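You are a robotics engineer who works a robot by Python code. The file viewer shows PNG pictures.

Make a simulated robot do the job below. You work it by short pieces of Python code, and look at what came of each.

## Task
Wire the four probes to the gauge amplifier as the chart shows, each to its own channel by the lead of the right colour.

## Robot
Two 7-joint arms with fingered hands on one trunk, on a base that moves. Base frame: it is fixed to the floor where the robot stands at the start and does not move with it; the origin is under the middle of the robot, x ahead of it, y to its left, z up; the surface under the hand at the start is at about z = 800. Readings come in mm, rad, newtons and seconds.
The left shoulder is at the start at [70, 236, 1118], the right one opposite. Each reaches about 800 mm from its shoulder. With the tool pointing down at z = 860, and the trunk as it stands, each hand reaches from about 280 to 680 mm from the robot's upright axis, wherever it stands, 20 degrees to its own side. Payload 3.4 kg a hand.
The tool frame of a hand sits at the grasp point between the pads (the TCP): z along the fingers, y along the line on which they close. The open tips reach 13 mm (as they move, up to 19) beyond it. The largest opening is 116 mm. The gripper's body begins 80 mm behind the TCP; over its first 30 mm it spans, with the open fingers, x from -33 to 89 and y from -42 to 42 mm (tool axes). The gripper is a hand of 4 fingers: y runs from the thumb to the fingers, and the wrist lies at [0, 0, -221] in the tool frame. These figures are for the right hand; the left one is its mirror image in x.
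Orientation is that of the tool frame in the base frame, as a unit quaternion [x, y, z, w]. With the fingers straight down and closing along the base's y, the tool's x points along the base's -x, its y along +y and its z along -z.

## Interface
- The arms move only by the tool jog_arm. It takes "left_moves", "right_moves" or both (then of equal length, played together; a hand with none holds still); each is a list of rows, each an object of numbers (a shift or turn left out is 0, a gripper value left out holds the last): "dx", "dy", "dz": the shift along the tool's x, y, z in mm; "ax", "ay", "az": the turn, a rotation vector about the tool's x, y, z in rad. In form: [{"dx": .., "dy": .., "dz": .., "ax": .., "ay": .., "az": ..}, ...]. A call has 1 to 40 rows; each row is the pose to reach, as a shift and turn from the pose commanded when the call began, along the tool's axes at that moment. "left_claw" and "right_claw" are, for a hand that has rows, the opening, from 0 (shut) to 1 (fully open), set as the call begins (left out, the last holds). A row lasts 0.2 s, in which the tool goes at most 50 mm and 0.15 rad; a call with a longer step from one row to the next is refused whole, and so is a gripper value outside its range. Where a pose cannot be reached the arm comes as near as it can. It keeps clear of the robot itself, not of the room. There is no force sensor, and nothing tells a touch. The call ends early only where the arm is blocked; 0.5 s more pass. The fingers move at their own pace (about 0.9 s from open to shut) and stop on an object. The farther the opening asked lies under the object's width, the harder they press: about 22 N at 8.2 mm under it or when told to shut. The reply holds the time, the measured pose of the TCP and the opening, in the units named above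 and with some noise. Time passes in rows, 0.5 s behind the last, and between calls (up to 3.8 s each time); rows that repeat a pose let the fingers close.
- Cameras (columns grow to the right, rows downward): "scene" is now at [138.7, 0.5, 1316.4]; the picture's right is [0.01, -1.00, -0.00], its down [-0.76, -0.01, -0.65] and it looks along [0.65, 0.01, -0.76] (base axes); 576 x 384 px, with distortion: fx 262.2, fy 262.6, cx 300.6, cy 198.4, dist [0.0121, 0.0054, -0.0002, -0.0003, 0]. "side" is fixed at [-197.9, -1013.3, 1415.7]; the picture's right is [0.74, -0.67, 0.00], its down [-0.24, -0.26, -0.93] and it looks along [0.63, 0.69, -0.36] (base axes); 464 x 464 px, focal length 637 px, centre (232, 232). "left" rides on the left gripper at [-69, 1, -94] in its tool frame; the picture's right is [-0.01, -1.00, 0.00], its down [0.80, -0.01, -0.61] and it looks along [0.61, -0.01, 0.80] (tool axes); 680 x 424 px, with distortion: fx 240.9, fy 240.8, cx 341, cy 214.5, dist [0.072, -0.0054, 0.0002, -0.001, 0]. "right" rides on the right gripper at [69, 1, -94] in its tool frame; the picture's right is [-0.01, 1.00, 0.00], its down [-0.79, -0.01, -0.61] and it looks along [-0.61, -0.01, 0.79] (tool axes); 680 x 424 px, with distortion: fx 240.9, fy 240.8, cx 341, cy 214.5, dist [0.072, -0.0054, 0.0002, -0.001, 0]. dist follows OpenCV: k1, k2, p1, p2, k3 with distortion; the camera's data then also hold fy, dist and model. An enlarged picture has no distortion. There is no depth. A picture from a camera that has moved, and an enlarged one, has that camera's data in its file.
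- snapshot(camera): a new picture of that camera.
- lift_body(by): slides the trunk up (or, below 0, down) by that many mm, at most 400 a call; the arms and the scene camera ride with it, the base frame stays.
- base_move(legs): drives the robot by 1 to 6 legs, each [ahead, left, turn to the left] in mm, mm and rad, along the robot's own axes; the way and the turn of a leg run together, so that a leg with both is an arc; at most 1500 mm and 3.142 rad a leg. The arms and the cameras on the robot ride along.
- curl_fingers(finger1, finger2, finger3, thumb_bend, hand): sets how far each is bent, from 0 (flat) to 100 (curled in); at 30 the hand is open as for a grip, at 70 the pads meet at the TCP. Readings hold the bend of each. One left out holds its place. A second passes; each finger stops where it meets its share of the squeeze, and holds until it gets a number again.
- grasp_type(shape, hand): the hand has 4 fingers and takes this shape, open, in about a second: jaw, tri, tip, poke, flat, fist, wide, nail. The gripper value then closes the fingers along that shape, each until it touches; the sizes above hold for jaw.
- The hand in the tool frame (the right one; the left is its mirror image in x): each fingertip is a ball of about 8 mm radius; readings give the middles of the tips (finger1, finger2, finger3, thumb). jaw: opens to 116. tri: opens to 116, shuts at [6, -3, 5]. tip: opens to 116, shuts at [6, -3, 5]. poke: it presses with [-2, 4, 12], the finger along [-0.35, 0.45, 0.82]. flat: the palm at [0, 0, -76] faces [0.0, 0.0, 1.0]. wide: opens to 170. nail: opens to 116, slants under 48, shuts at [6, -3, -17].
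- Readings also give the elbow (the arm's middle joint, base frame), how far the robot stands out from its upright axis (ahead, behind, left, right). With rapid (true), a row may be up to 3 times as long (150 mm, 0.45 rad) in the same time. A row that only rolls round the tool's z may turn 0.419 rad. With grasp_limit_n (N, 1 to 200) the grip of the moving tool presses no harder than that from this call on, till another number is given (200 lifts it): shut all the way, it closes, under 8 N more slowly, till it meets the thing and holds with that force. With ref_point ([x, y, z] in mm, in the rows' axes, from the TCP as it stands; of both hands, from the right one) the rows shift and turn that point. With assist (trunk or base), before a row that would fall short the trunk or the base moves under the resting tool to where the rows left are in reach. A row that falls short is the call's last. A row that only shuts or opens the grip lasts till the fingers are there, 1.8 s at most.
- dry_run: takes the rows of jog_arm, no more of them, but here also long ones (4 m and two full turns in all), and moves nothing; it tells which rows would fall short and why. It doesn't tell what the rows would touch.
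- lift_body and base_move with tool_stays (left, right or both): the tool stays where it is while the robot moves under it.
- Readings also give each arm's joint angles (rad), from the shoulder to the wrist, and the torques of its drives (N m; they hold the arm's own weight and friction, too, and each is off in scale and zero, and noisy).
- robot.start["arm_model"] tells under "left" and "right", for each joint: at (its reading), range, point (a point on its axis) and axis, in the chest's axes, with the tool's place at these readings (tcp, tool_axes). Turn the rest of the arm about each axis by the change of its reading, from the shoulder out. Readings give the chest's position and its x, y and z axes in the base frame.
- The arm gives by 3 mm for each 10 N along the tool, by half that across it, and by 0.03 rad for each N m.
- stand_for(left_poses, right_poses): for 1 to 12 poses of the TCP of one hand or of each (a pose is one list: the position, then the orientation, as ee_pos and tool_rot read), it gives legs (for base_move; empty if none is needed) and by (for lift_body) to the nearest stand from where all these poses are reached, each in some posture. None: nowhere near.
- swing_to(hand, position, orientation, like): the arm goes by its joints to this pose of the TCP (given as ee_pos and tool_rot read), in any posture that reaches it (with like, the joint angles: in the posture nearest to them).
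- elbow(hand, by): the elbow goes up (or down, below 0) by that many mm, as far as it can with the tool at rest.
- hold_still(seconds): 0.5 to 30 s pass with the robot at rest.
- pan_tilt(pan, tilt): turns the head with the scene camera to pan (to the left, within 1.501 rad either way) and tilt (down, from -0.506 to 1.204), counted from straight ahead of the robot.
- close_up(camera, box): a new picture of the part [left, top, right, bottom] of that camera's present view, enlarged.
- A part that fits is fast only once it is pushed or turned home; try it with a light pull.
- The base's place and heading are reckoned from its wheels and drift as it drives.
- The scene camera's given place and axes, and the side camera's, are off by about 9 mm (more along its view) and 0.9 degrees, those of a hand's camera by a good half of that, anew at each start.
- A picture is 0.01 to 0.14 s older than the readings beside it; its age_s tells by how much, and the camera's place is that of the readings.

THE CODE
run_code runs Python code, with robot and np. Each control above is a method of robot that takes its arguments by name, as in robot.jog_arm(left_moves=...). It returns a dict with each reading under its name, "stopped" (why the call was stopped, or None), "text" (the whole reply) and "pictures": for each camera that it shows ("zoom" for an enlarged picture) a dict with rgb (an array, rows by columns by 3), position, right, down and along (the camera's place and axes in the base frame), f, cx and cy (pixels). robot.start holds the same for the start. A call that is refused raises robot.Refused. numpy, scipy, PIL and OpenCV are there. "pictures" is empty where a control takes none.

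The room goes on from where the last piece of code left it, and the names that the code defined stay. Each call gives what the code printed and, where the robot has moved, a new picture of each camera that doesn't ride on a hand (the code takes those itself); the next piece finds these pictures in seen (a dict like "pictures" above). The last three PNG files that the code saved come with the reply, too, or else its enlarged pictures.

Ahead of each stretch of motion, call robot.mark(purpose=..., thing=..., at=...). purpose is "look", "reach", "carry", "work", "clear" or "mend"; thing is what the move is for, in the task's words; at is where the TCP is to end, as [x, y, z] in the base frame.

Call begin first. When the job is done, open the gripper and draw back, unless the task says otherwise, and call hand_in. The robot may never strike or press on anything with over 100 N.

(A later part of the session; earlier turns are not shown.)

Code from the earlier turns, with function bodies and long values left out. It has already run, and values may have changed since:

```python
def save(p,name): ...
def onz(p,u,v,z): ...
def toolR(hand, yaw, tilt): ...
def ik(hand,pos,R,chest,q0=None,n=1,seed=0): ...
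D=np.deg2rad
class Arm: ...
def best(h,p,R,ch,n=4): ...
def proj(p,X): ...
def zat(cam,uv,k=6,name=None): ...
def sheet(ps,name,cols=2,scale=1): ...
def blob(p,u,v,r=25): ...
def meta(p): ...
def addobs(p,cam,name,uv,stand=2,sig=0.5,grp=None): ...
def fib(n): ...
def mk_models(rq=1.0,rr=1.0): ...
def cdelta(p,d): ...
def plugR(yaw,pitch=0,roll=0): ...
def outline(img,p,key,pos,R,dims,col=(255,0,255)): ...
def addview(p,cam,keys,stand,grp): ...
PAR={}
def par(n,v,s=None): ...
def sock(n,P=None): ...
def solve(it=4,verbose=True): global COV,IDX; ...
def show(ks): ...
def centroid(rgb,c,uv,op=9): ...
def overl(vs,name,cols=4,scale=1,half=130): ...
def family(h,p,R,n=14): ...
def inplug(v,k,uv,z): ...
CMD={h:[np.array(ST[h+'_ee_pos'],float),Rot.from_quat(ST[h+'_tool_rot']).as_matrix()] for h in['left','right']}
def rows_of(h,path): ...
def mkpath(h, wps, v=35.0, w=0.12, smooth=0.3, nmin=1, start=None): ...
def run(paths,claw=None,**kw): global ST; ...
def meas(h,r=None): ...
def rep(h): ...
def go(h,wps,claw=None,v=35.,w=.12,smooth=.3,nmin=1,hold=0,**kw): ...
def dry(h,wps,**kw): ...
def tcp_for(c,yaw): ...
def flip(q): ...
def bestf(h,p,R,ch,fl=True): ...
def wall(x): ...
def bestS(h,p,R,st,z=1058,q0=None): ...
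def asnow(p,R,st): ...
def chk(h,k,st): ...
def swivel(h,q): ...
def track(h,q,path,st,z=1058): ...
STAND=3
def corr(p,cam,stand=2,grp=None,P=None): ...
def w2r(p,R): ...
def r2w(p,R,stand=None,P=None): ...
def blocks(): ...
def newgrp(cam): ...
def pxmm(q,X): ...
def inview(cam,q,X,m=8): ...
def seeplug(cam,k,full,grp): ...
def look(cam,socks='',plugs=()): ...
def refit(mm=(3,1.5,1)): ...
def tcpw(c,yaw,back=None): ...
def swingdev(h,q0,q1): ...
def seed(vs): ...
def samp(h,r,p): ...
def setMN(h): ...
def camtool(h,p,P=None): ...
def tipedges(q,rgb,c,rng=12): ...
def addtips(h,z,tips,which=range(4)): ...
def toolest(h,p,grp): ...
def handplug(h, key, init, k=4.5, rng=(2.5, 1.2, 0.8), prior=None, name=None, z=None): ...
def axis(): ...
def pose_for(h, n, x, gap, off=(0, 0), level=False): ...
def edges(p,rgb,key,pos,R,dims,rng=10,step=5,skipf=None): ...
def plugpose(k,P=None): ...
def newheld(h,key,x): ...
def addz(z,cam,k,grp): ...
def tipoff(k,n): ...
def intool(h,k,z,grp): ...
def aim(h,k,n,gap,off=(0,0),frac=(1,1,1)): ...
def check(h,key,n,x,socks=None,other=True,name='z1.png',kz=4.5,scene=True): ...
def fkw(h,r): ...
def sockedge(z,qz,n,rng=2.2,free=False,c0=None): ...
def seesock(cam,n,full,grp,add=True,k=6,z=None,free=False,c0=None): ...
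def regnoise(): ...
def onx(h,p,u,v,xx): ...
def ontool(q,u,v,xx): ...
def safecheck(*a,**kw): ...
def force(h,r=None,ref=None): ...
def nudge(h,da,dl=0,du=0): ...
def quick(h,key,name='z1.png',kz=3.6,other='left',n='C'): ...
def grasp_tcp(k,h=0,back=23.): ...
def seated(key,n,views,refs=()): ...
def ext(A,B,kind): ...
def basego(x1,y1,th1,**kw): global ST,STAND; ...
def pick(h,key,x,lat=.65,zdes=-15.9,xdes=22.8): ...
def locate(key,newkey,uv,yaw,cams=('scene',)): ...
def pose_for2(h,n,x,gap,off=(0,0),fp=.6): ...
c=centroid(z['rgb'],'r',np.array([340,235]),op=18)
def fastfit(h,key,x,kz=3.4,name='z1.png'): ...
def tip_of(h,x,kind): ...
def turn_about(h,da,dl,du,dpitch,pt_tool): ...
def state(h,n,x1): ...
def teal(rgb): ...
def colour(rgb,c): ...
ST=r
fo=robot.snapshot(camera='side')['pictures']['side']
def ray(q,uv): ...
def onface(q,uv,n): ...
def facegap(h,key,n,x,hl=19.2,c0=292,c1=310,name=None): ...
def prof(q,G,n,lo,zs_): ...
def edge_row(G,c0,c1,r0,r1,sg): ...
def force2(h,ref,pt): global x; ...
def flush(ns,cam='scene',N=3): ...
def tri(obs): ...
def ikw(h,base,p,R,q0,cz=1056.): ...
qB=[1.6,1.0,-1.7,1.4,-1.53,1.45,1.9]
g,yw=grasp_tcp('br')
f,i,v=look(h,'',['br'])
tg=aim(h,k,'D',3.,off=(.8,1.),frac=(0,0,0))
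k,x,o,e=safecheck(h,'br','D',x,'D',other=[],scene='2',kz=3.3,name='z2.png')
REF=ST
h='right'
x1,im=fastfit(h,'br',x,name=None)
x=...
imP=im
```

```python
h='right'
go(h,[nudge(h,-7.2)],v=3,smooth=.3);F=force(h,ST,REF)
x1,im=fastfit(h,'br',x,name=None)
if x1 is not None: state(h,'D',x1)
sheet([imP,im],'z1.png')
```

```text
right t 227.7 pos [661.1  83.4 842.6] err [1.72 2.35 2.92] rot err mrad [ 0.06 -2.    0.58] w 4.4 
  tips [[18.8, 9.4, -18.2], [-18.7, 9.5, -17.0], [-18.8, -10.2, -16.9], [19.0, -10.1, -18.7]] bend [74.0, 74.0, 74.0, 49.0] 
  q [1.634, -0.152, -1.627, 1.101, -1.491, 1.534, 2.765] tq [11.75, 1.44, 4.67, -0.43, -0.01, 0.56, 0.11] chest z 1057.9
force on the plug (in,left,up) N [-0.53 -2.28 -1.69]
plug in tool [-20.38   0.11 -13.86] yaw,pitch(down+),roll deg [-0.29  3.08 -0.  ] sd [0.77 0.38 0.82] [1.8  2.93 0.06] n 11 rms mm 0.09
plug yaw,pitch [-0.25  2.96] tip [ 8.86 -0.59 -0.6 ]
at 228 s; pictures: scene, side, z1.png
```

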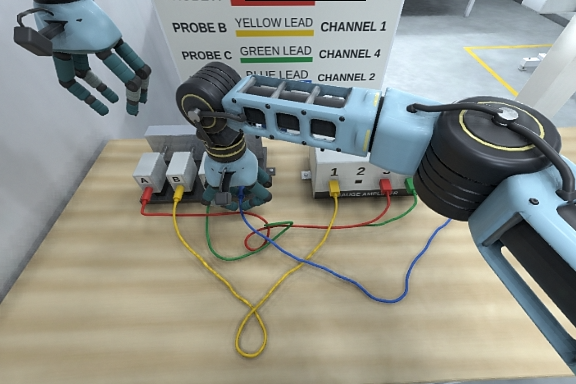

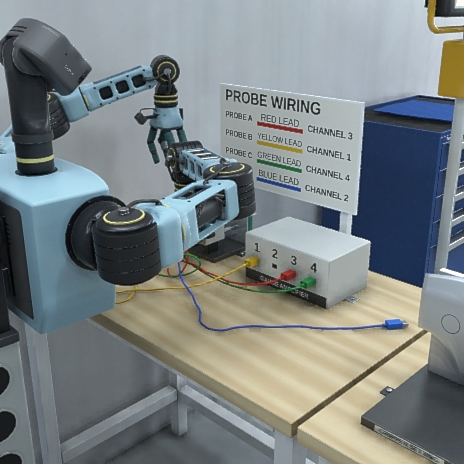

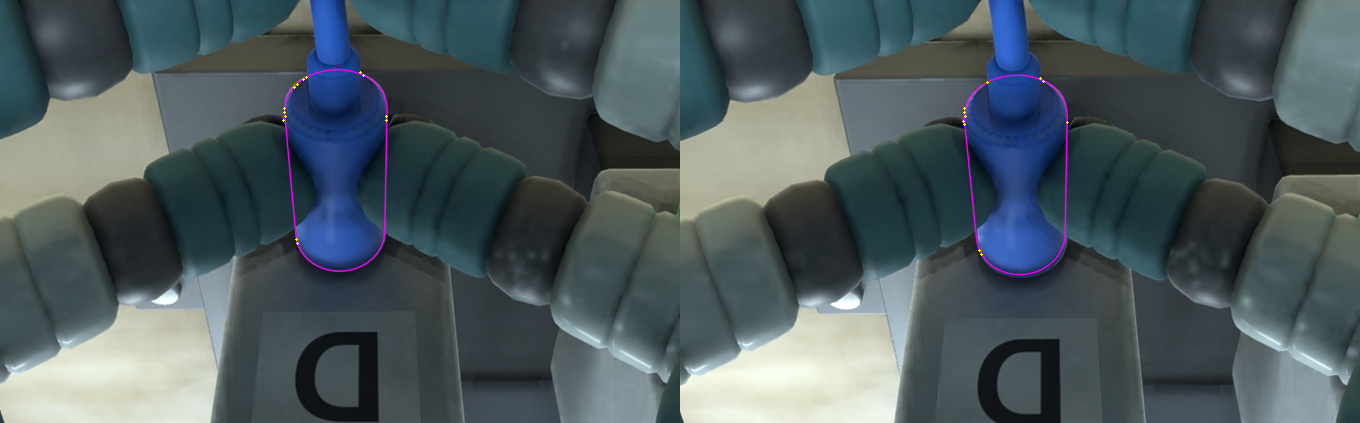

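```python
h='right'
go(h,[nudge(h,-2.6)],v=2,smooth=.3);F=force(h,ST,REF)
x1,im=fastfit(h,'br',x,name=None)
if x1 is not None: state(h,'D',x1)
sheet([imP,im],'z1.png')
```

```text
right t 228.3 pos [659.5  83.5 841.3] err [2.72 2.6  1.62] rot err mrad [-0.    0.   -1.41] w 4.4 
  tips [[18.8, 9.4, -18.2], [-18.7, 9.5, -17.0], [-18.8, -10.2, -16.9], [19.0, -10.1, -18.7]] bend [74.0, 74.0, 74.0, 49.0] 
  q [1.634, -0.15, -1.627, 1.11, -1.489, 1.536, 2.772] tq [10.92, -0.75, 5.13, 1.15, 1.09, 0.81, 0.13] chest z 1056.9
force on the plug (in,left,up) N [-5.93 -1.51 -1.24]
plug in tool [-20.61   0.35 -14.66] yaw,pitch(down+),roll deg [ 0.92 -1.   -0.  ] sd [0.85 0.12 0.85] [0.38 1.81 0.06] n 21 rms mm 0.07
plug yaw,pitch [ 0.84 -1.  ] tip [7.5  0.19 0.54]
at 228 s; pictures: scene, side, z1.png
```

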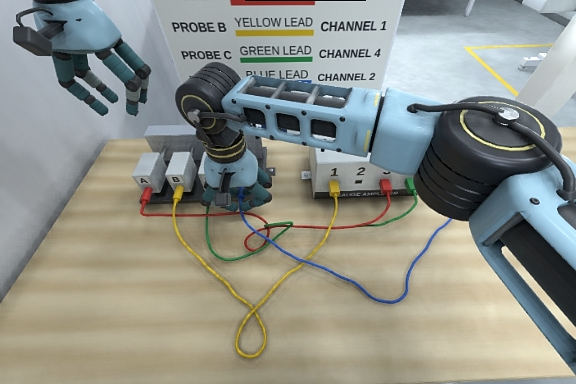

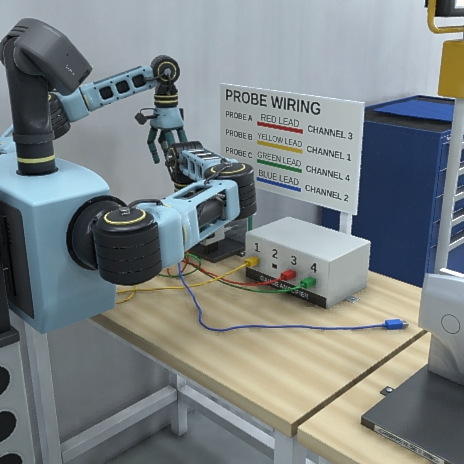

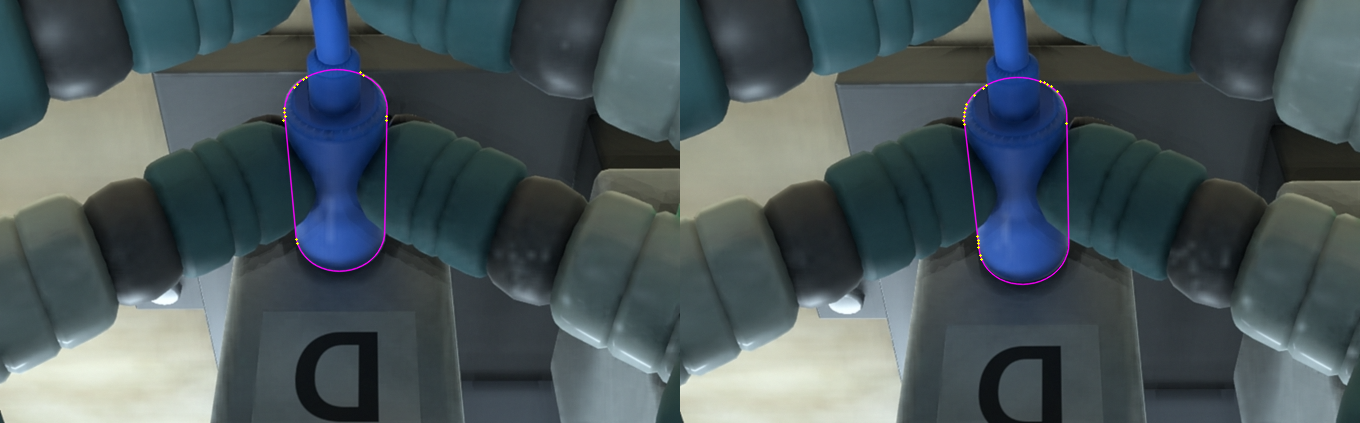

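```python
fl=robot.snapshot(camera='left')['pictures']['left'];ql=corr(fl,'left',STAND)
zl=zat('left',proj(ql,sock('D')-[5,0,0]),6);zl2=zat('left',proj(ql,(sock('B')+sock('C'))/2-[10,0,0]),5)
fr=robot.snapshot(camera='right')['pictures']['right'];zr=zat('right',proj(camtool('right',fr),x[:3]+toolR('right',0,0).T@[18,0,0]),6)
gam=lambda I:(255*(I/255.)**.6).astype(np.uint8)
sheet([gam(zl['rgb']),gam(zr['rgb']),zl2['rgb'],fl['rgb']],'z1.png',cols=2)
```

```text
at 228 s; pictures: z1.png
```

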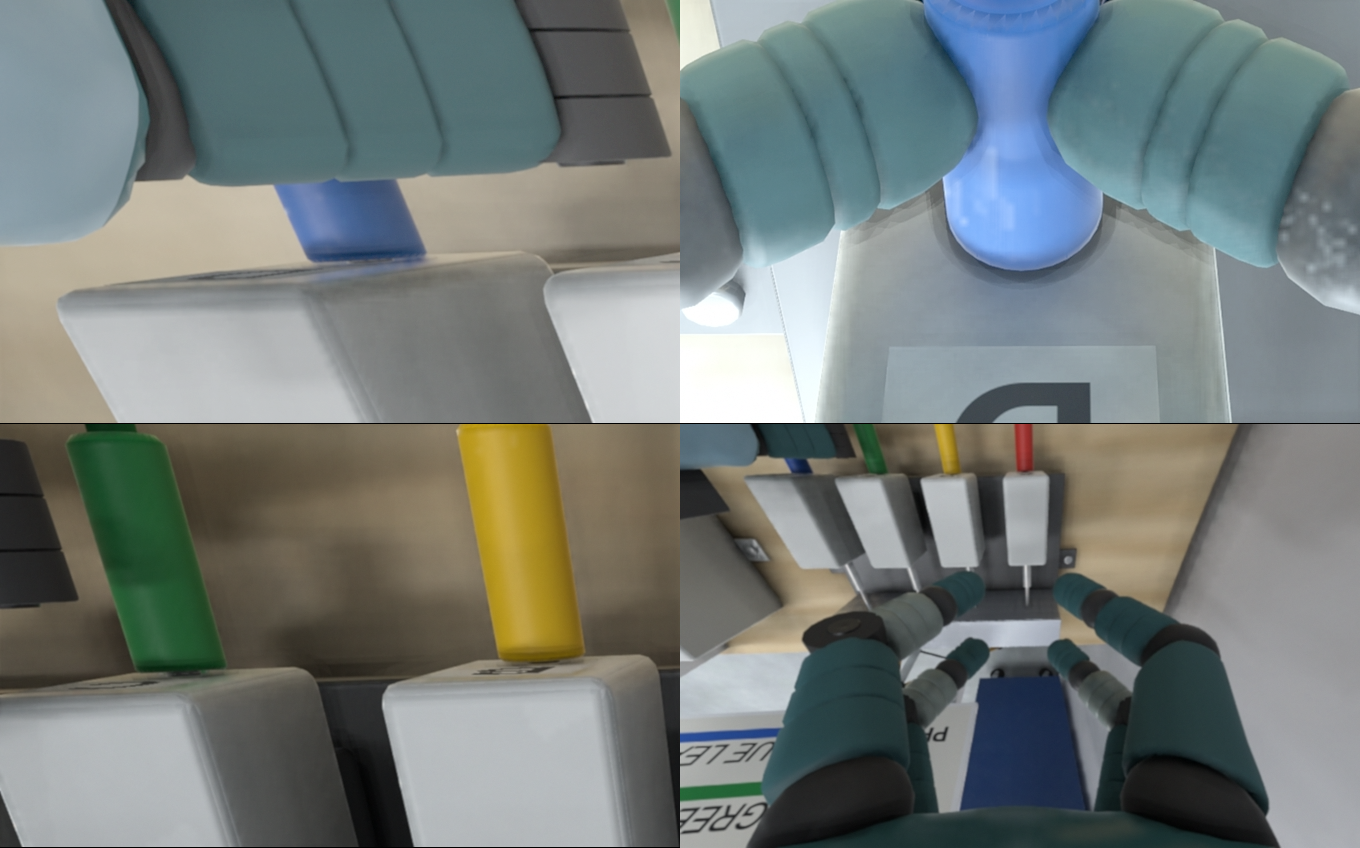

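```python
fo=robot.snapshot(camera='side')['pictures']['side'];qo=corr(fo,'side',STAND);c=onz(qo,395,324,807.5);c2=onz(qo,375,326,803)
yw=np.arctan2(c[1]-c2[1],c[0]-c2[0]);print(c,c2,np.degrees(yw))
par('PbqA',[c[0],c[1],yw],[10,10,.4]);v=seeplug('side','bqA',fo,None);seed([v]);refit((3,2,1));overl([v],'z1.png',half=130,scale=1.8);print(PAR['PbqA'][:2],np.degrees(PAR['PbqA'][2]))
g,yw=grasp_tcp('bqA');print(g)
for p in (g,g+[0,0,35],g+[-50,30,80]):
    e,q,el=ikw('right',(200,-33,0),p,toolR('right',yw,0),qB);print(e,q.round(2),el.round())
```

```text
Traceback (most recent call last):
  File "code149", line 1, in <module>
    fo=robot.snapshot(camera='side')['pictures']['side'];qo=corr(fo,'side',STAND);c=onz(qo,395,324,807.5);c2=onz(qo,375,326,803)
                                                                                    ~~~^^^^^^^^^^^^^^^^^^
  File "code5", line 17, in onz
    o,d=ray(p,u,v); return o+d*(z-o[2])/d[2]
        ~~~^^^^^^^
TypeError: ray() takes 2 positional arguments but 3 were given
at 228 s; pictures: none, as the robot has not moved
```

```python
import linecache,re
src=''.join(linecache.getlines('code5'));m_=re.search(r'def ray\(.*?(?=\ndef )',src,re.S);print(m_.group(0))
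ns_={};exec(m_.group(0),globals(),ns_);_ray0=ns_['ray']
def ray(p,u,v=None): return _ray0(p,u,v) if v is not None else _ray0(p,u[0],u[1])
fo=robot.snapshot(camera='side')['pictures']['side'];qo=corr(fo,'side',STAND);c=onz(qo,395,324,807.5);c2=onz(qo,375,326,803)
yw=np.arctan2(c[1]-c2[1],c[0]-c2[0]);print(c,c2,np.degrees(yw))
par('PbqA',[c[0],c[1],yw],[10,10,.4]);v=seeplug('side','bqA',fo,None);seed([v]);refit((3,2,1));overl([v],'z1.png',half=130,scale=1.8);print(PAR['PbqA'][:2],np.degrees(PAR['PbqA'][2]))
g,yw=grasp_tcp('bqA');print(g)
for p in (g,g+[0,0,35],g+[-50,30,80]):
    e,q,el=ikw('right',(200,-33,0),p,toolR('right',yw,0),qB);print(e,q.round(2),el.round())
```

```text
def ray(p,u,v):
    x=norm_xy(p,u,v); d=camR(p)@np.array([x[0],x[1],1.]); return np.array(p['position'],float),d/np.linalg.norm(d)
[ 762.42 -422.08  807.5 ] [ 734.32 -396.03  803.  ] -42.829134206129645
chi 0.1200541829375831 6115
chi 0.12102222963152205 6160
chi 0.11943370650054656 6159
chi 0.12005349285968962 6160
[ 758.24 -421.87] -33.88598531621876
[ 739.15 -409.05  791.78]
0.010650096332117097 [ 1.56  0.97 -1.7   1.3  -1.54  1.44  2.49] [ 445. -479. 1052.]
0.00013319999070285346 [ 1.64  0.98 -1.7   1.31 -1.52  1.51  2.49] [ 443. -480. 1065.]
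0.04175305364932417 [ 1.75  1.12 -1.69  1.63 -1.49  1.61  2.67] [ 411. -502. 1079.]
at 228 s; pictures: z1.png
```

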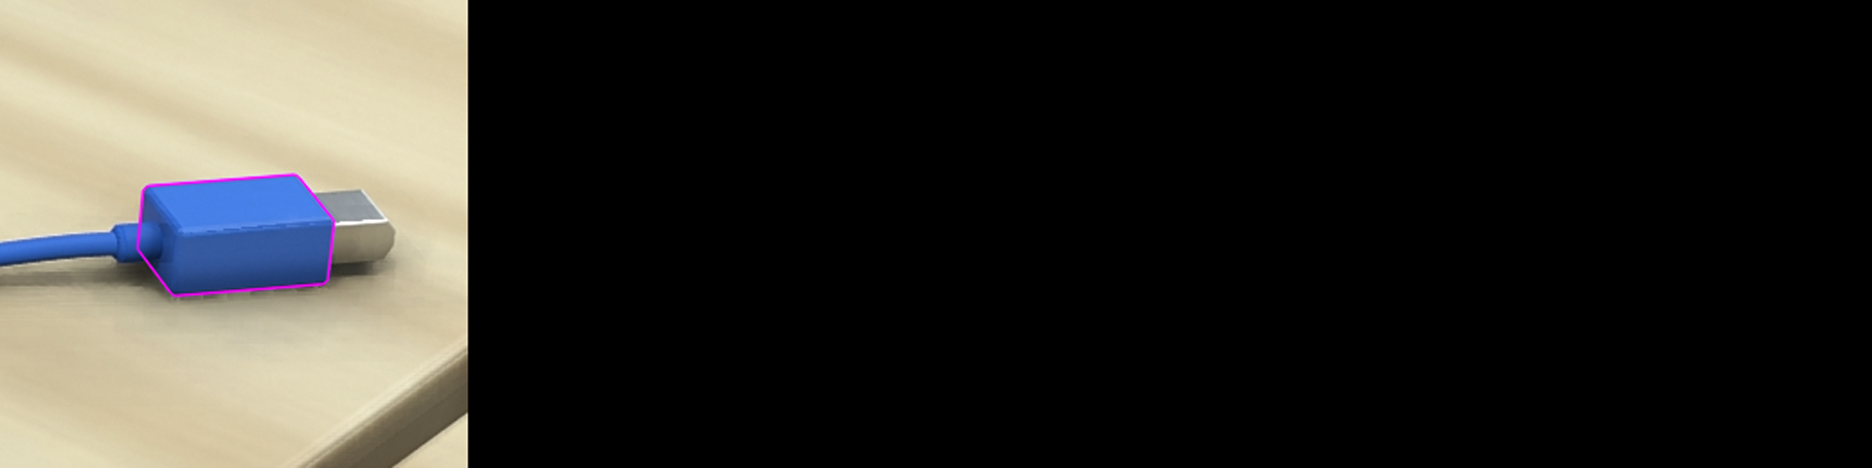

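```python
h='right'
p1,R1=nudge(h,2.5)
robot.mark(purpose='clear',thing='round plug of the blue lead, seated in probe D',at=[float(a_) for a_ in p1+[-10,-4,42]])
path=[(p1,R1)]*3+mkpath(h,[(p1+[-1,0,24],R1),(p1+[-10,-4,42],R1)],v=14,smooth=.4,start=(p1,R1))
r=run({h:path},{h:.26})
print(r['right_fingertips'])
g,yw=grasp_tcp('bqA');Rg=toolR(h,yw,0);gh,Rh=w2r(g+[0,0,35],Rg)
path=mkpath(h,[([632,20,895],R1),([628,-120,898],toolR(h,D(-2),0)),([642,-285,892],toolR(h,D(-14),0)),([700,-382,865],toolR(h,D(-29),0)),(gh+[-7,4,14],Rh),(gh,Rh)],v=38,smooth=.45)
d_=robot.dry_run(right_moves=rows_of(h,path));print(len(path),d_['text'])
if d_['text'].startswith('every row') and not r['stopped']:
    robot.mark(purpose='reach',thing='flat plug of the blue lead',at=[float(a_) for a_ in w2r(g,Rg)[0]])
    r=run({h:path},{h:.225})
    f,i,v=look(h,'',['bqA']);g_=v[0]['grp'];seed(v);refit((3,1.5,1));pe,Re=toolest(h,f,g_)
    x,z,im=handplug(h,'bq',np.r_[Re.T@(plugpose('bqA')[0]-pe),PAR['PbqA'][2]-yw,0,0],k=4,prior=[3,3,3,.05,.005,.001])
    sheet([f['rgb'],im],'z1.png')
```

```text
right t 230.3 pos [649.8  79.3 882.5] err [0.52 2.26 0.82] rot err mrad [ 2.    0.06 -1.41] w 30.4 
  tips [[19.5, 22.7, -17.8], [-19.0, 23.5, -16.1], [-19.0, -23.4, -16.7], [18.8, -22.5, -17.3]] bend [63.0, 63.0, 63.0, 48.0] 
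  q [1.703, -0.119, -1.574, 1.168, -1.447, 1.599, 2.803] tq [12.68, 1.0, 5.96, -0.57, 0.09, 0.12, 0.04] chest z 1056.2
[[19.5, 22.7, -17.8], [-19.0, 23.5, -16.1], [-19.0, -23.4, -16.7], [18.8, -22.5, -17.3]]
18 every row is in reach
right fingertips at the last pose, as now bent (base frame): [[737.0, -377.0, 845.0], [769.0, -398.0, 843.0], [743.0, -436.0, 843.0], [711.0, -415.0, 843.0]]
right t 235.1 pos [ 741.1 -403.8  827.8] err [1.47 5.1  1.02] rot err mrad [-0.75  4.41  2.51] w 26.0 
  tips [[19.2, 21.2, -17.4], [-19.5, 21.3, -17.8], [-18.5, -20.6, -18.1], [18.9, -20.9, -17.8]] bend [65.0, 65.0, 66.0, 48.0] 
  q [1.583, 0.984, -1.609, 1.328, -1.557, 1.545, 2.503] tq [11.84, -0.79, 6.27, -0.3, 0.0, 0.07, 0.08] chest z 1057.1
chi 0.12033554423472471 6162
chi 0.12001215621809105 6204
chi 0.11950336886865394 6204
chi 0.11945649265129452 6204
plug in tool [-23.99  -4.15  20.06] yaw,pitch(down+),roll deg [-0.44  0.23  0.  ] sd [0.14 0.02 0.16] [0.1  0.3  0.06] n 139 rms mm 0.07
at 235 s; pictures: scene, side, z1.png
```

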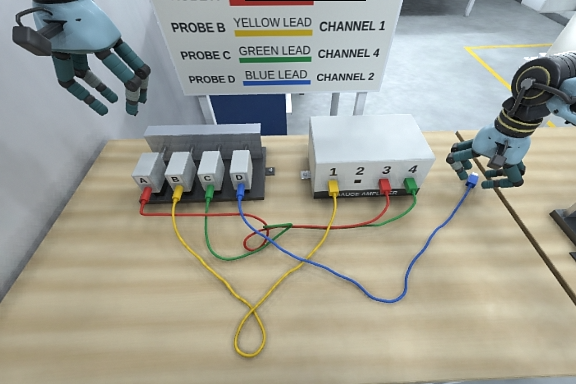

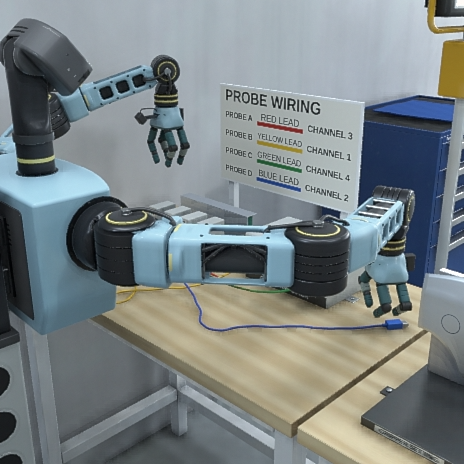

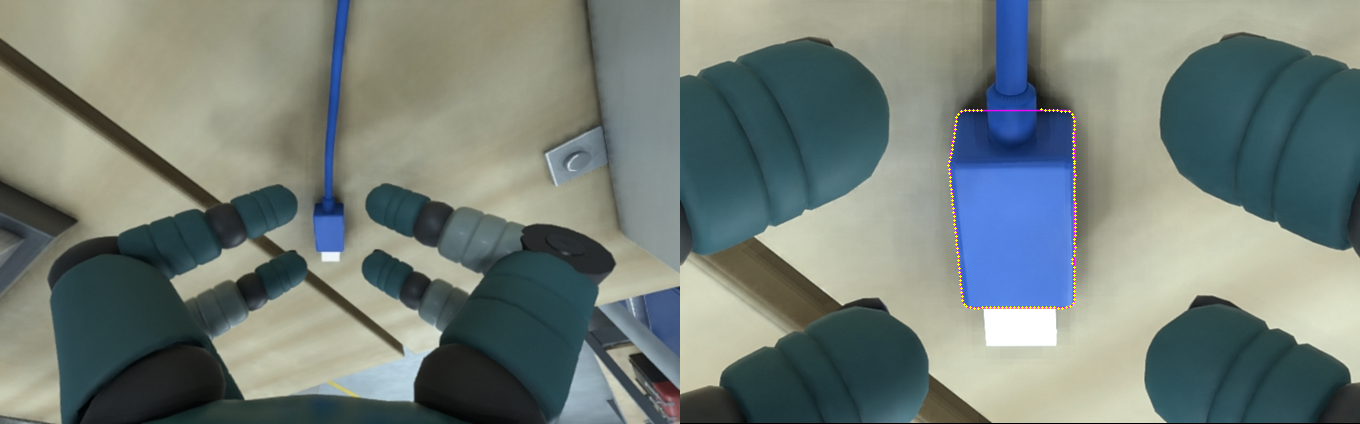

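```python
x=pick('right','bq',x,lat=.75,zdes=-15.9,xdes=22.8)
```

```text
right t 236.6 pos [ 739.4 -409.3  791.7] err [0.42 2.69 0.88] rot err mrad [1.18 3.82 0.04] w 26.1 
  tips [[19.2, 21.2, -17.4], [-19.5, 21.3, -17.8], [-18.5, -20.6, -18.1], [18.9, -20.9, -17.8]] bend [65.0, 66.0, 66.0, 48.0] 
  q [1.532, 0.983, -1.651, 1.311, -1.56, 1.456, 2.496] tq [9.61, -0.58, 5.12, -0.21, 0.06, 0.04, 0.0] chest z 1058.4
plug in tool [-22.46   0.32 -15.34] yaw,pitch(down+),roll deg [ 0.19  0.22 -0.09] sd [0.18 0.04 0.16] [0.15 0.28 0.26] n 113 rms mm 0.11
right t 237.4 pos [ 739.5 -409.4  791.5] err [0.52 2.59 0.68] rot err mrad [0.59 1.91 0.04] w 9.9 
  tips [[19.3, 12.1, -18.4], [-18.6, 15.3, -17.9], [-19.0, -16.6, -17.3], [19.7, -11.3, -18.2]] bend [73.0, 70.0, 71.0, 48.0] 
  q [1.532, 0.983, -1.653, 1.312, -1.564, 1.456, 2.498] tq [10.2, 0.2, 5.17, -0.09, -0.04, 0.0, 0.07] chest z 1058.2
plug in tool [-21.32   0.29 -16.75] yaw,pitch(down+),roll deg [ 0.16  2.12 -0.14] sd [0.32 0.05 0.28] [0.23 0.46 0.43] n 69 rms mm 0.07
at 238 s; pictures: scene, side, z1.png
```

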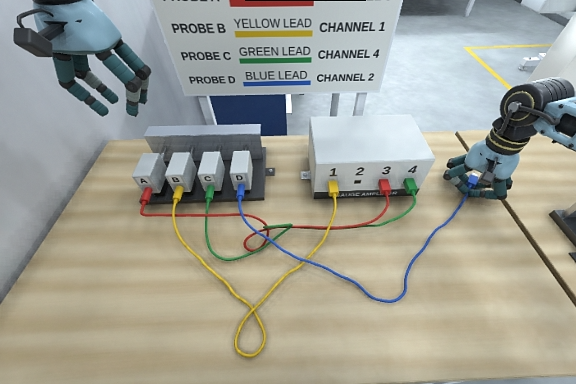

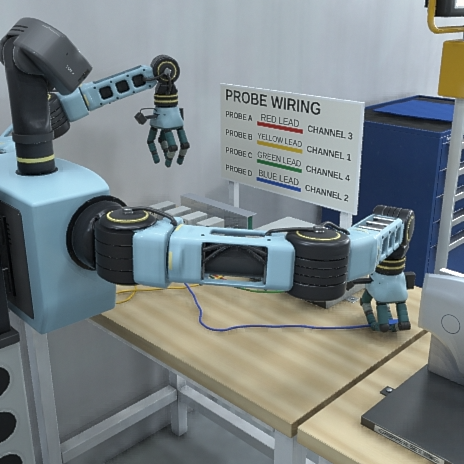

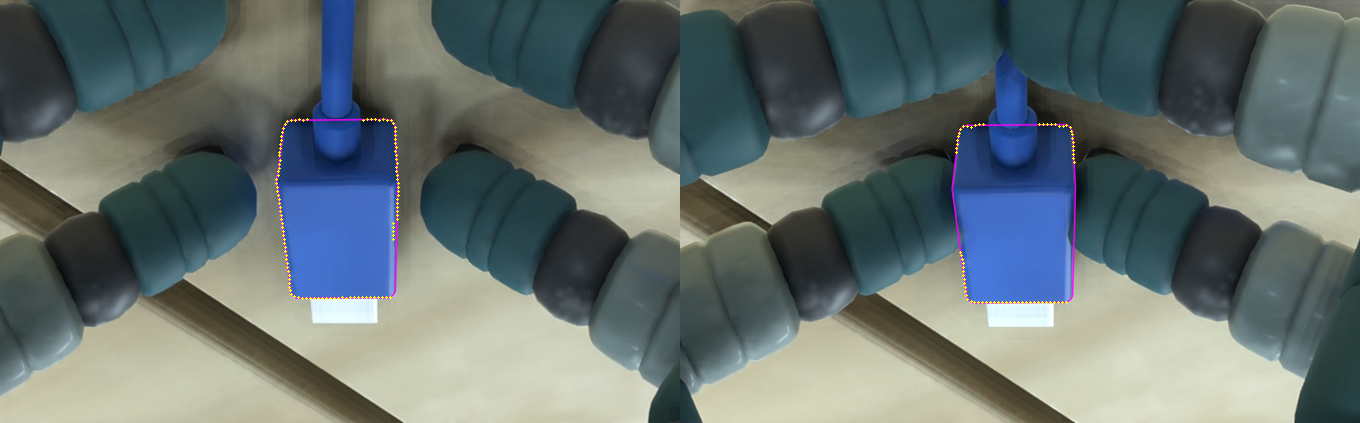

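```python
h='right';p0,R0_=CMD[h]
xa=np.array([-22.4,.2,-14.6,0,0,0.])
pe,Re=w2r(*pose_for(h,'2',xa,12.,off=(-2,-.3)))
path=[(p0,R0_)]*3+[(p0+[0,0,6],R0_),(p0+[-1,1,14],R0_),(p0+[-5,3,23],R0_)]
path+=mkpath(h,[([698,-388,850],toolR(h,D(-25),0)),([645,-335,876],toolR(h,D(-10),0)),([630,-245,880],toolR(h,D(0),0)),([632,-175,870],Re),(pe+[-7,-3,10],Re),(pe,Re)],v=30,smooth=.45,start=path[-1])
d_=robot.dry_run(right_moves=rows_of(h,path));print(len(path),pe,d_['text'])
if d_['text'].startswith('every row'):
    robot.mark(purpose='carry',thing='flat plug of the blue lead, to channel 2',at=[float(a_) for a_ in pe])
    r=run({h:path})
    k,x,o,e=safecheck(h,'bq','2',xa,'2',other=[],scene='',kz=3.3)
```

```text
20 [ 648.25 -152.88  840.96] every row is in reach
right fingertips at the last pose, as now bent (base frame): [[629.0, -145.0, 862.0], [667.0, -135.0, 860.0], [668.0, -163.0, 859.0], [630.0, -160.0, 862.0]]
right t 243.3 pos [ 648.6 -148.6  842.8] err [0.35 4.28 1.84] rot err mrad [3.94 2.11 0.3 ] w 5.3 
  tips [[19.9, 8.9, -18.4], [-19.0, 14.3, -16.6], [-19.0, -14.4, -15.9], [18.7, -8.2, -19.2]] bend [75.0, 71.0, 71.0, 52.0] 
  q [1.639, 0.679, -1.614, 1.843, -1.52, 1.553, 2.674] tq [11.03, 0.07, 6.38, 0.03, -0.05, -0.03, 0.0] chest z 1053.8
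  right 2 off (left,up) [-0.59 -0.94] size [ 0.04 -0.29] inl 0.98 OK
plug in tool [-21.51   0.15 -14.81] yaw,pitch(down+),roll deg [-0.3   4.05  0.34] sd [0.24 0.03 0.21] [0.2  0.34 0.4 ] n 91 rms mm 0.06
chi 0.11906498593428856 6262
chi 0.11899700700074063 6262
tip gap,left,up [13.27  2.29  1.13] +- [0.73 0.17 0.43] yaw,pitch(down+),roll [-0.17  4.43  0.43] +- [0.31 0.58 0.63]
in tool [-21.42   0.16 -14.89] [-0.31  4.19  0.33] tool-cmd [-0.54  4.32  3.37] [1.38 4.25 2.46]
at 243 s; pictures: scene, side, z1.png
```

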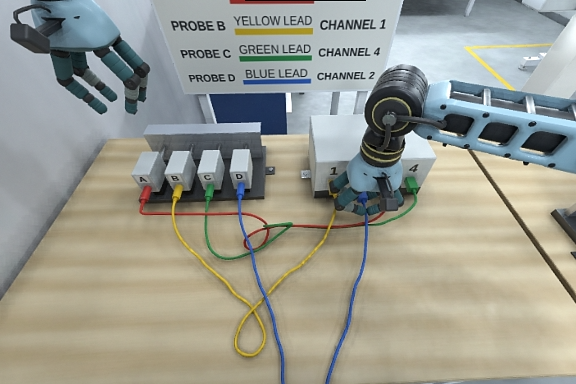

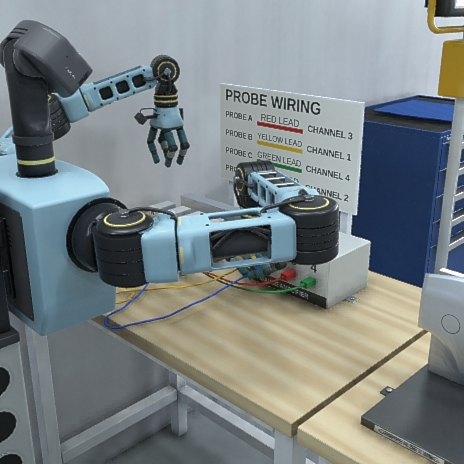

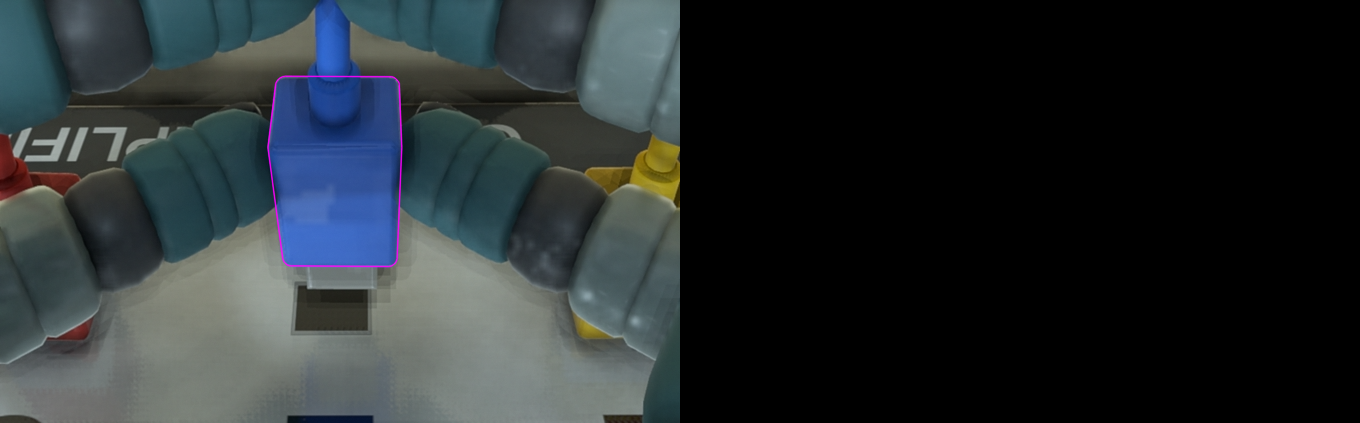

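```python
h='right'
tg=aim(h,k,'2',4.,off=(.3,0),frac=(1,.8,.5))
robot.mark(purpose='work',thing='flat plug of the blue lead into channel 2',at=[float(a_) for a_ in nudge(h,25,-2,-1)[0]])
go(h,[tg],v=5,w=.03,smooth=.5)
k,x,o,e=safecheck(h,'bq','2',x,'2',other=[],scene='A',kz=3.3);REF=ST
```

```text
right t 244.4 pos [ 658.5 -152.1  838.9] err [-0.23  2.38  2.04] rot err mrad [ 3.99  4.07 -2.59] w 5.3 
  tips [[19.9, 8.9, -18.4], [-19.0, 14.3, -16.6], [-19.0, -14.4, -15.9], [18.7, -8.2, -19.2]] bend [75.0, 71.0, 71.0, 52.0] 
  q [1.634, 0.691, -1.627, 1.857, -1.581, 1.517, 2.679] tq [11.0, -0.9, 6.49, -0.44, -0.1, -0.05, 0.09] chest z 1053.8
  right 2 off (left,up) [-0.59  0.96] size [-0.06  0.04] inl 0.89 OK
plug in tool [-21.51   0.17 -14.78] yaw,pitch(down+),roll deg [-0.57  4.03 -0.05] sd [0.25 0.03 0.23] [0.19 0.36 0.4 ] n 94 rms mm 0.07
  scene A not found
chi 0.11906775620376035 6331
chi 0.11886955624936968 6332
tip gap,left,up [ 2.49 -1.61 -2.18] +- [0.64 0.17 0.36] yaw,pitch(down+),roll [-0.47  0.94 -0.09] +- [0.3  0.57 0.6 ]
in tool [-21.48   0.17 -14.8 ] [-0.57  4.05 -0.07] tool-cmd [0.73 2.81 1.33] [ 2.49  7.79 -1.13]
at 244 s; pictures: scene, side, z1.png
```

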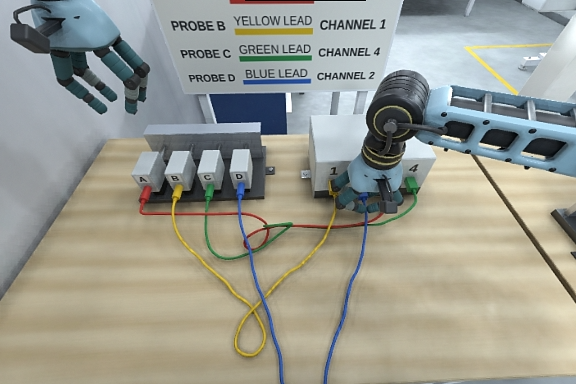

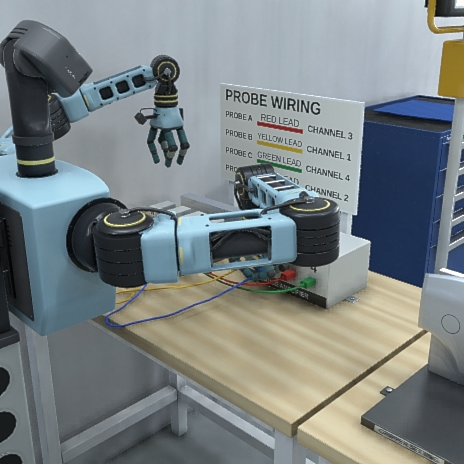

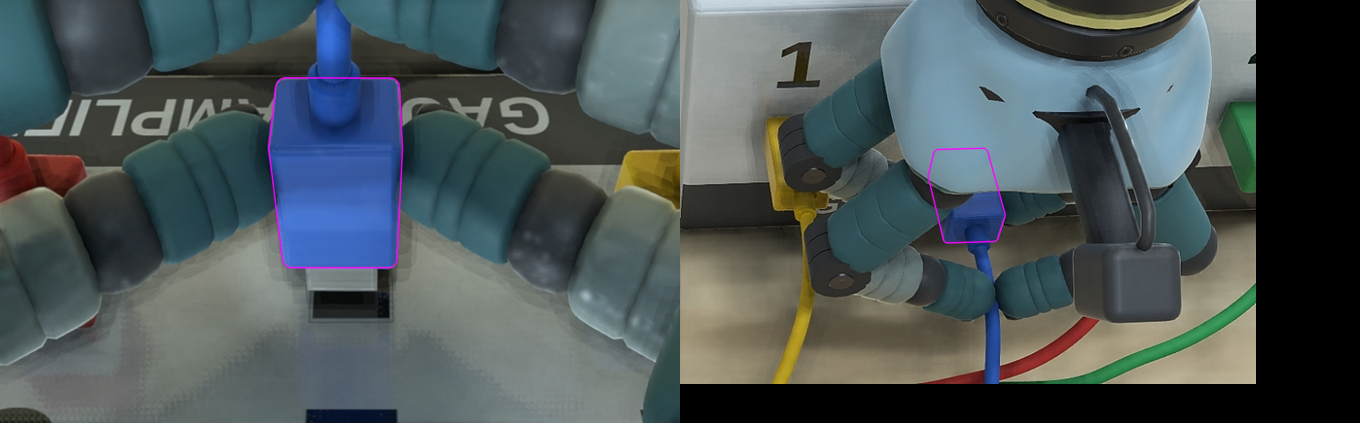

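```python
h='right'
go(h,[nudge(h,.8,1.0,1.7)],v=1.5,smooth=.3)
k,x,o,e=safecheck(h,'bq','2',x,'2',other=[],scene='',kz=3.3);F=force(h,ST,REF)
```

```text
right t 245.0 pos [ 659.6 -151.3  838.3] err [ 0.13  2.14 -0.26] rot err mrad [ 3.99  4.07 -2.59] w 5.3 
  tips [[19.9, 8.9, -18.4], [-19.0, 14.3, -16.6], [-19.0, -14.4, -15.9], [18.7, -8.2, -19.2]] bend [75.0, 71.0, 71.0, 52.0] 
  q [1.635, 0.689, -1.623, 1.854, -1.581, 1.518, 2.677] tq [11.9, -0.81, 6.89, -0.47, 0.03, 0.11, 0.0] chest z 1053.8
  right 2 off (left,up) [0.07 0.43] size [0.01 0.  ] inl 0.57 OK
plug in tool [-21.68   0.14 -14.63] yaw,pitch(down+),roll deg [-0.19  3.61  0.39] sd [0.23 0.03 0.21] [0.17 0.35 0.39] n 93 rms mm 0.06
chi 0.1191432876250844 6390
chi 0.11850543904561665 6389
tip gap,left,up [ 1.81 -0.79 -1.05] +- [0.75 0.17 0.41] yaw,pitch(down+),roll [-0.14  0.36  0.49] +- [0.3  0.6  0.61]
in tool [-21.64   0.14 -14.67] [-0.18  3.66  0.39] tool-cmd [0.52 2.55 0.54] [ 5.3   4.58 -2.26]
force on the plug (in,left,up) N [-1.22 -0.41  2.14]
at 245 s; pictures: scene, side, z1.png
```

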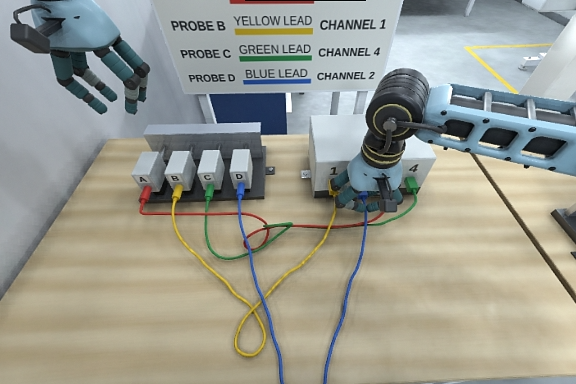

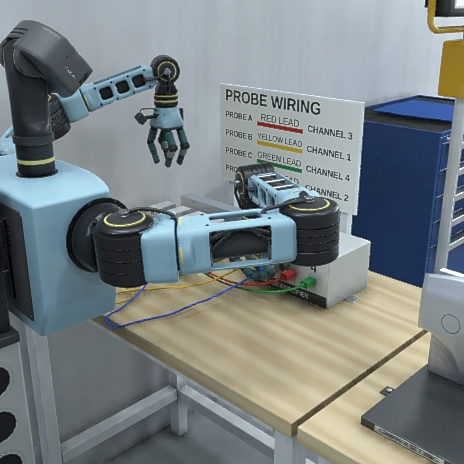

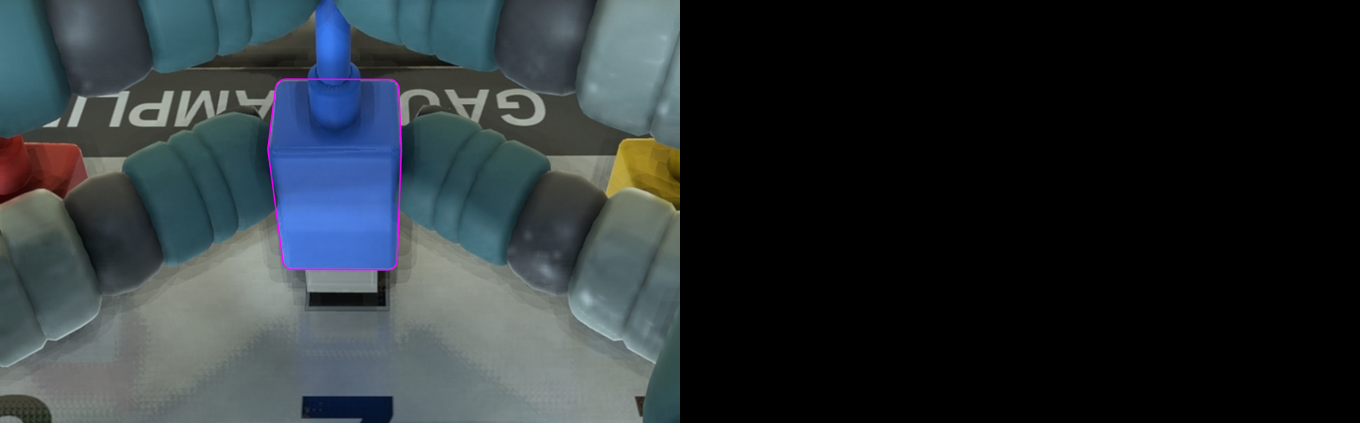

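```python
h='right';REF=ST
go(h,[nudge(h,.6,.7,.9),nudge(h,7.5,.7,.9)],v=1.6,smooth=.2);F=force(h,ST,REF)
k,x,o,e=safecheck(h,'bq','2',x,'2',other=[],scene='',kz=3.3)
```

```text
right t 246.4 pos [ 665.6 -149.1  840.5] err [-1.31  3.21  1.04] rot err mrad [ 3.99  4.07 -2.59] w 5.3 
  tips [[19.9, 8.9, -18.4], [-19.0, 14.3, -16.6], [-18.4, -14.8, -16.2], [18.7, -8.2, -19.2]] bend [75.0, 71.0, 71.0, 52.0] 
  q [1.635, 0.672, -1.621, 1.822, -1.578, 1.52, 2.663] tq [11.98, -0.74, 7.1, -1.43, -0.82, -0.55, -0.03] chest z 1054.8
force on the plug (in,left,up) N [ 5.44  0.99 -2.01]
  right 2 off (left,up) [-0.16  0.03] size [ 0. -0.] inl 0.39 rejected
plug in tool [-20.87   0.07 -14.92] yaw,pitch(down+),roll deg [-0.77  5.56 -0.06] sd [0.22 0.03 0.2 ] [0.17 0.31 0.38] n 93 rms mm 0.06
chi 0.11880734339913349 6444
chi 0.11817313239383823 6443
tip gap,left,up [-3.6  -0.06  0.08] +- [0.85 0.77 0.75] yaw,pitch(down+),roll [-0.74  2.04 -0.27] +- [0.31 0.57 0.63]
in tool [-20.9    0.06 -14.89] [-0.79  5.46 -0.23] tool-cmd [-0.79  2.83  1.37] [ 2.27  2.45 -2.02]
at 246 s; pictures: scene, side, z1.png
```

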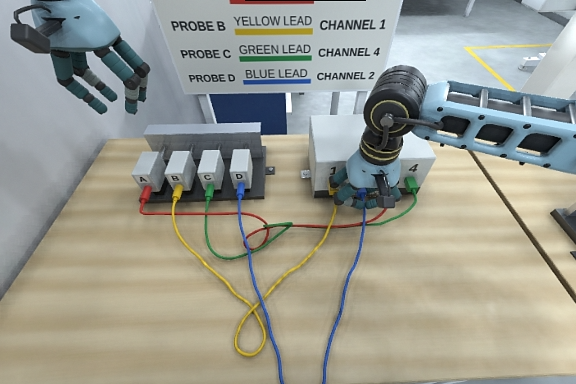

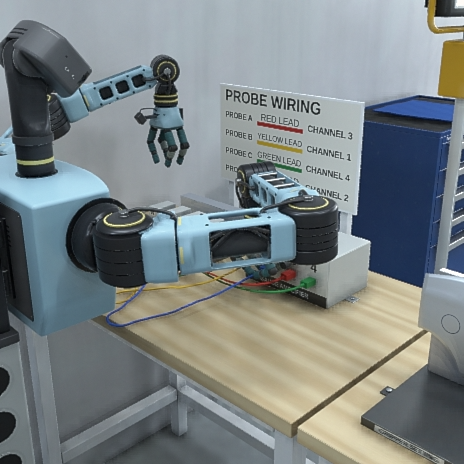

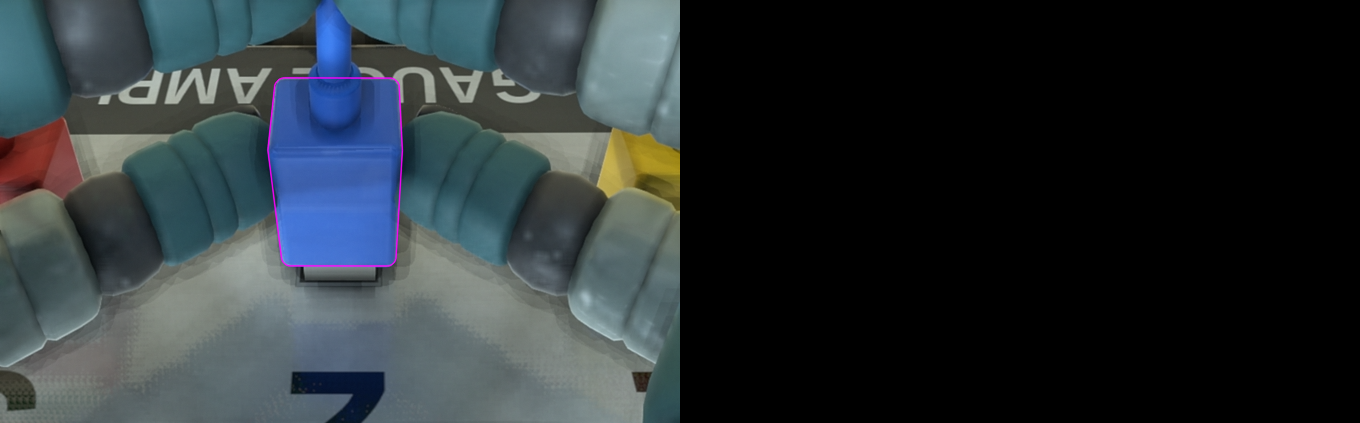

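```python
h='right'
go(h,[nudge(h,3,-.2,-.7),nudge(h,12.5,-.3,-.8)],v=2,smooth=.2);F=force(h,ST,REF)
x,imP=facegap(h,'bq','2',x,hl=19.5,c0=330,c1=370);state(h,'2',x)
save({'rgb':imP},'z1.png')
```

```text
right t 248.1 pos [ 675.5 -149.2  840.4] err [-3.91  2.69  1.74] rot err mrad [ 4.05  0.07 -0.59] w 5.3 
  tips [[19.9, 8.9, -18.4], [-19.0, 14.3, -16.6], [-18.4, -14.8, -16.2], [18.7, -8.2, -19.2]] bend [75.0, 71.0, 71.0, 52.0] 
  q [1.632, 0.651, -1.634, 1.772, -1.583, 1.504, 2.632] tq [13.73, 0.01, 8.23, -3.44, -2.11, -1.39, -0.02] chest z 1058.5
force on the plug (in,left,up) N [12.95  1.31 -1.58]
plug in tool [-20.29   0.1  -14.95] yaw,pitch(down+),roll deg [-0.21  3.83  0.24] sd [0.24 0.03 0.2 ] [0.19 0.7  0.5 ] n 71 rms mm 0.08
label row 343.5 plug front row 257.6 diff 85.9 face ahead of centre 13.79
plug yaw,pitch [-0.08  0.27] tip [12.31  0.74  0.58]
at 248 s; pictures: scene, side, z1.png
```

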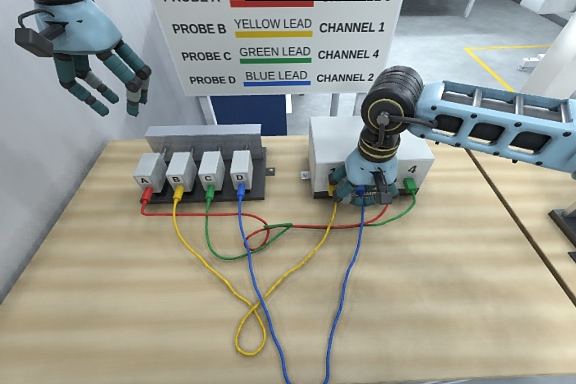

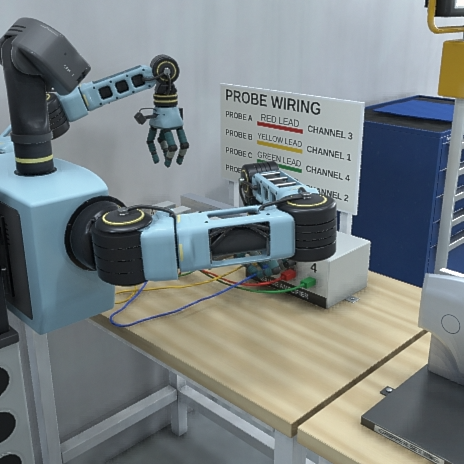

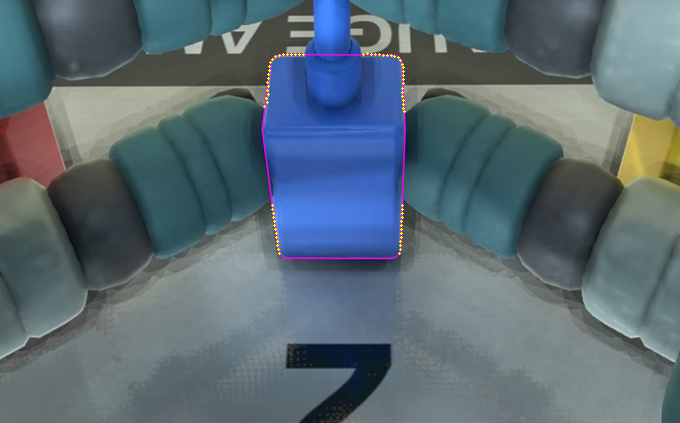

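```python
h='right'
go(h,[nudge(h,1.6)],v=1.6,smooth=.2);F=force(h,ST,REF)
x,imP2=facegap(h,'bq','2',x,hl=19.5,c0=330,c1=370);state(h,'2',x)
if F>14:
    go(h,[nudge(h,-(.4*F+2.5))],v=3,smooth=.3);F=force(h,ST,REF)
    x,im=facegap(h,'bq','2',x,hl=19.5,c0=330,c1=370);state(h,'2',x)
    sheet([imP2,im],'z1.png')
else: sheet([imP,imP2],'z1.png')
```

```text
right t 248.7 pos [ 676.1 -148.8  839.8] err [-4.91  2.99  1.14] rot err mrad [ 4.11 -1.92 -0.59] w 5.3 
  tips [[19.9, 8.9, -18.4], [-19.0, 14.3, -16.6], [-18.4, -14.8, -16.2], [18.7, -8.2, -19.2]] bend [75.0, 71.0, 71.0, 52.0] 
  q [1.63, 0.648, -1.635, 1.765, -1.583, 1.503, 2.628] tq [14.39, 0.2, 8.92, -4.19, -2.72, -1.91, -0.03] chest z 1057.4
force on the plug (in,left,up) N [16.77  2.02 -1.54]
plug in tool [-19.07   0.03 -15.21] yaw,pitch(down+),roll deg [-0.05  3.61  0.28] sd [0.22 0.03 0.2 ] [0.2  0.73 0.51] n 71 rms mm 0.09
label row 339.5 plug front row 254.5 diff 85.0 face ahead of centre 13.53
plug yaw,pitch [ 0.08 -0.06] tip [11.65  1.07  0.37]
right t 250.2 pos [ 674.8 -148.9  839.5] err [2.98 3.42 0.84] rot err mrad [ 4.17  0.07 -4.59] w 5.3 
  tips [[19.9, 8.9, -18.4], [-19.0, 14.3, -16.6], [-18.4, -14.8, -16.2], [18.7, -8.2, -19.2]] bend [75.0, 71.0, 71.0, 52.0] 
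  q [1.634, 0.66, -1.632, 1.789, -1.585, 1.506, 2.644] tq [10.47, -0.93, 5.64, 1.31, 0.97, 0.56, 0.05] chest z 1057.8
force on the plug (in,left,up) N [-4.92  0.22 -1.49]
plug in tool [-20.28   0.12 -15.35] yaw,pitch(down+),roll deg [0.05 3.2  0.44] sd [0.23 0.03 0.2 ] [0.22 0.75 0.53] n 71 rms mm 0.08
label row 350.5 plug front row 264.2 diff 86.3 face ahead of centre 13.97
plug yaw,pitch [-0.04 -0.36] tip [11.58  1.    0.39]
at 250 s; pictures: scene, side, z1.png
```

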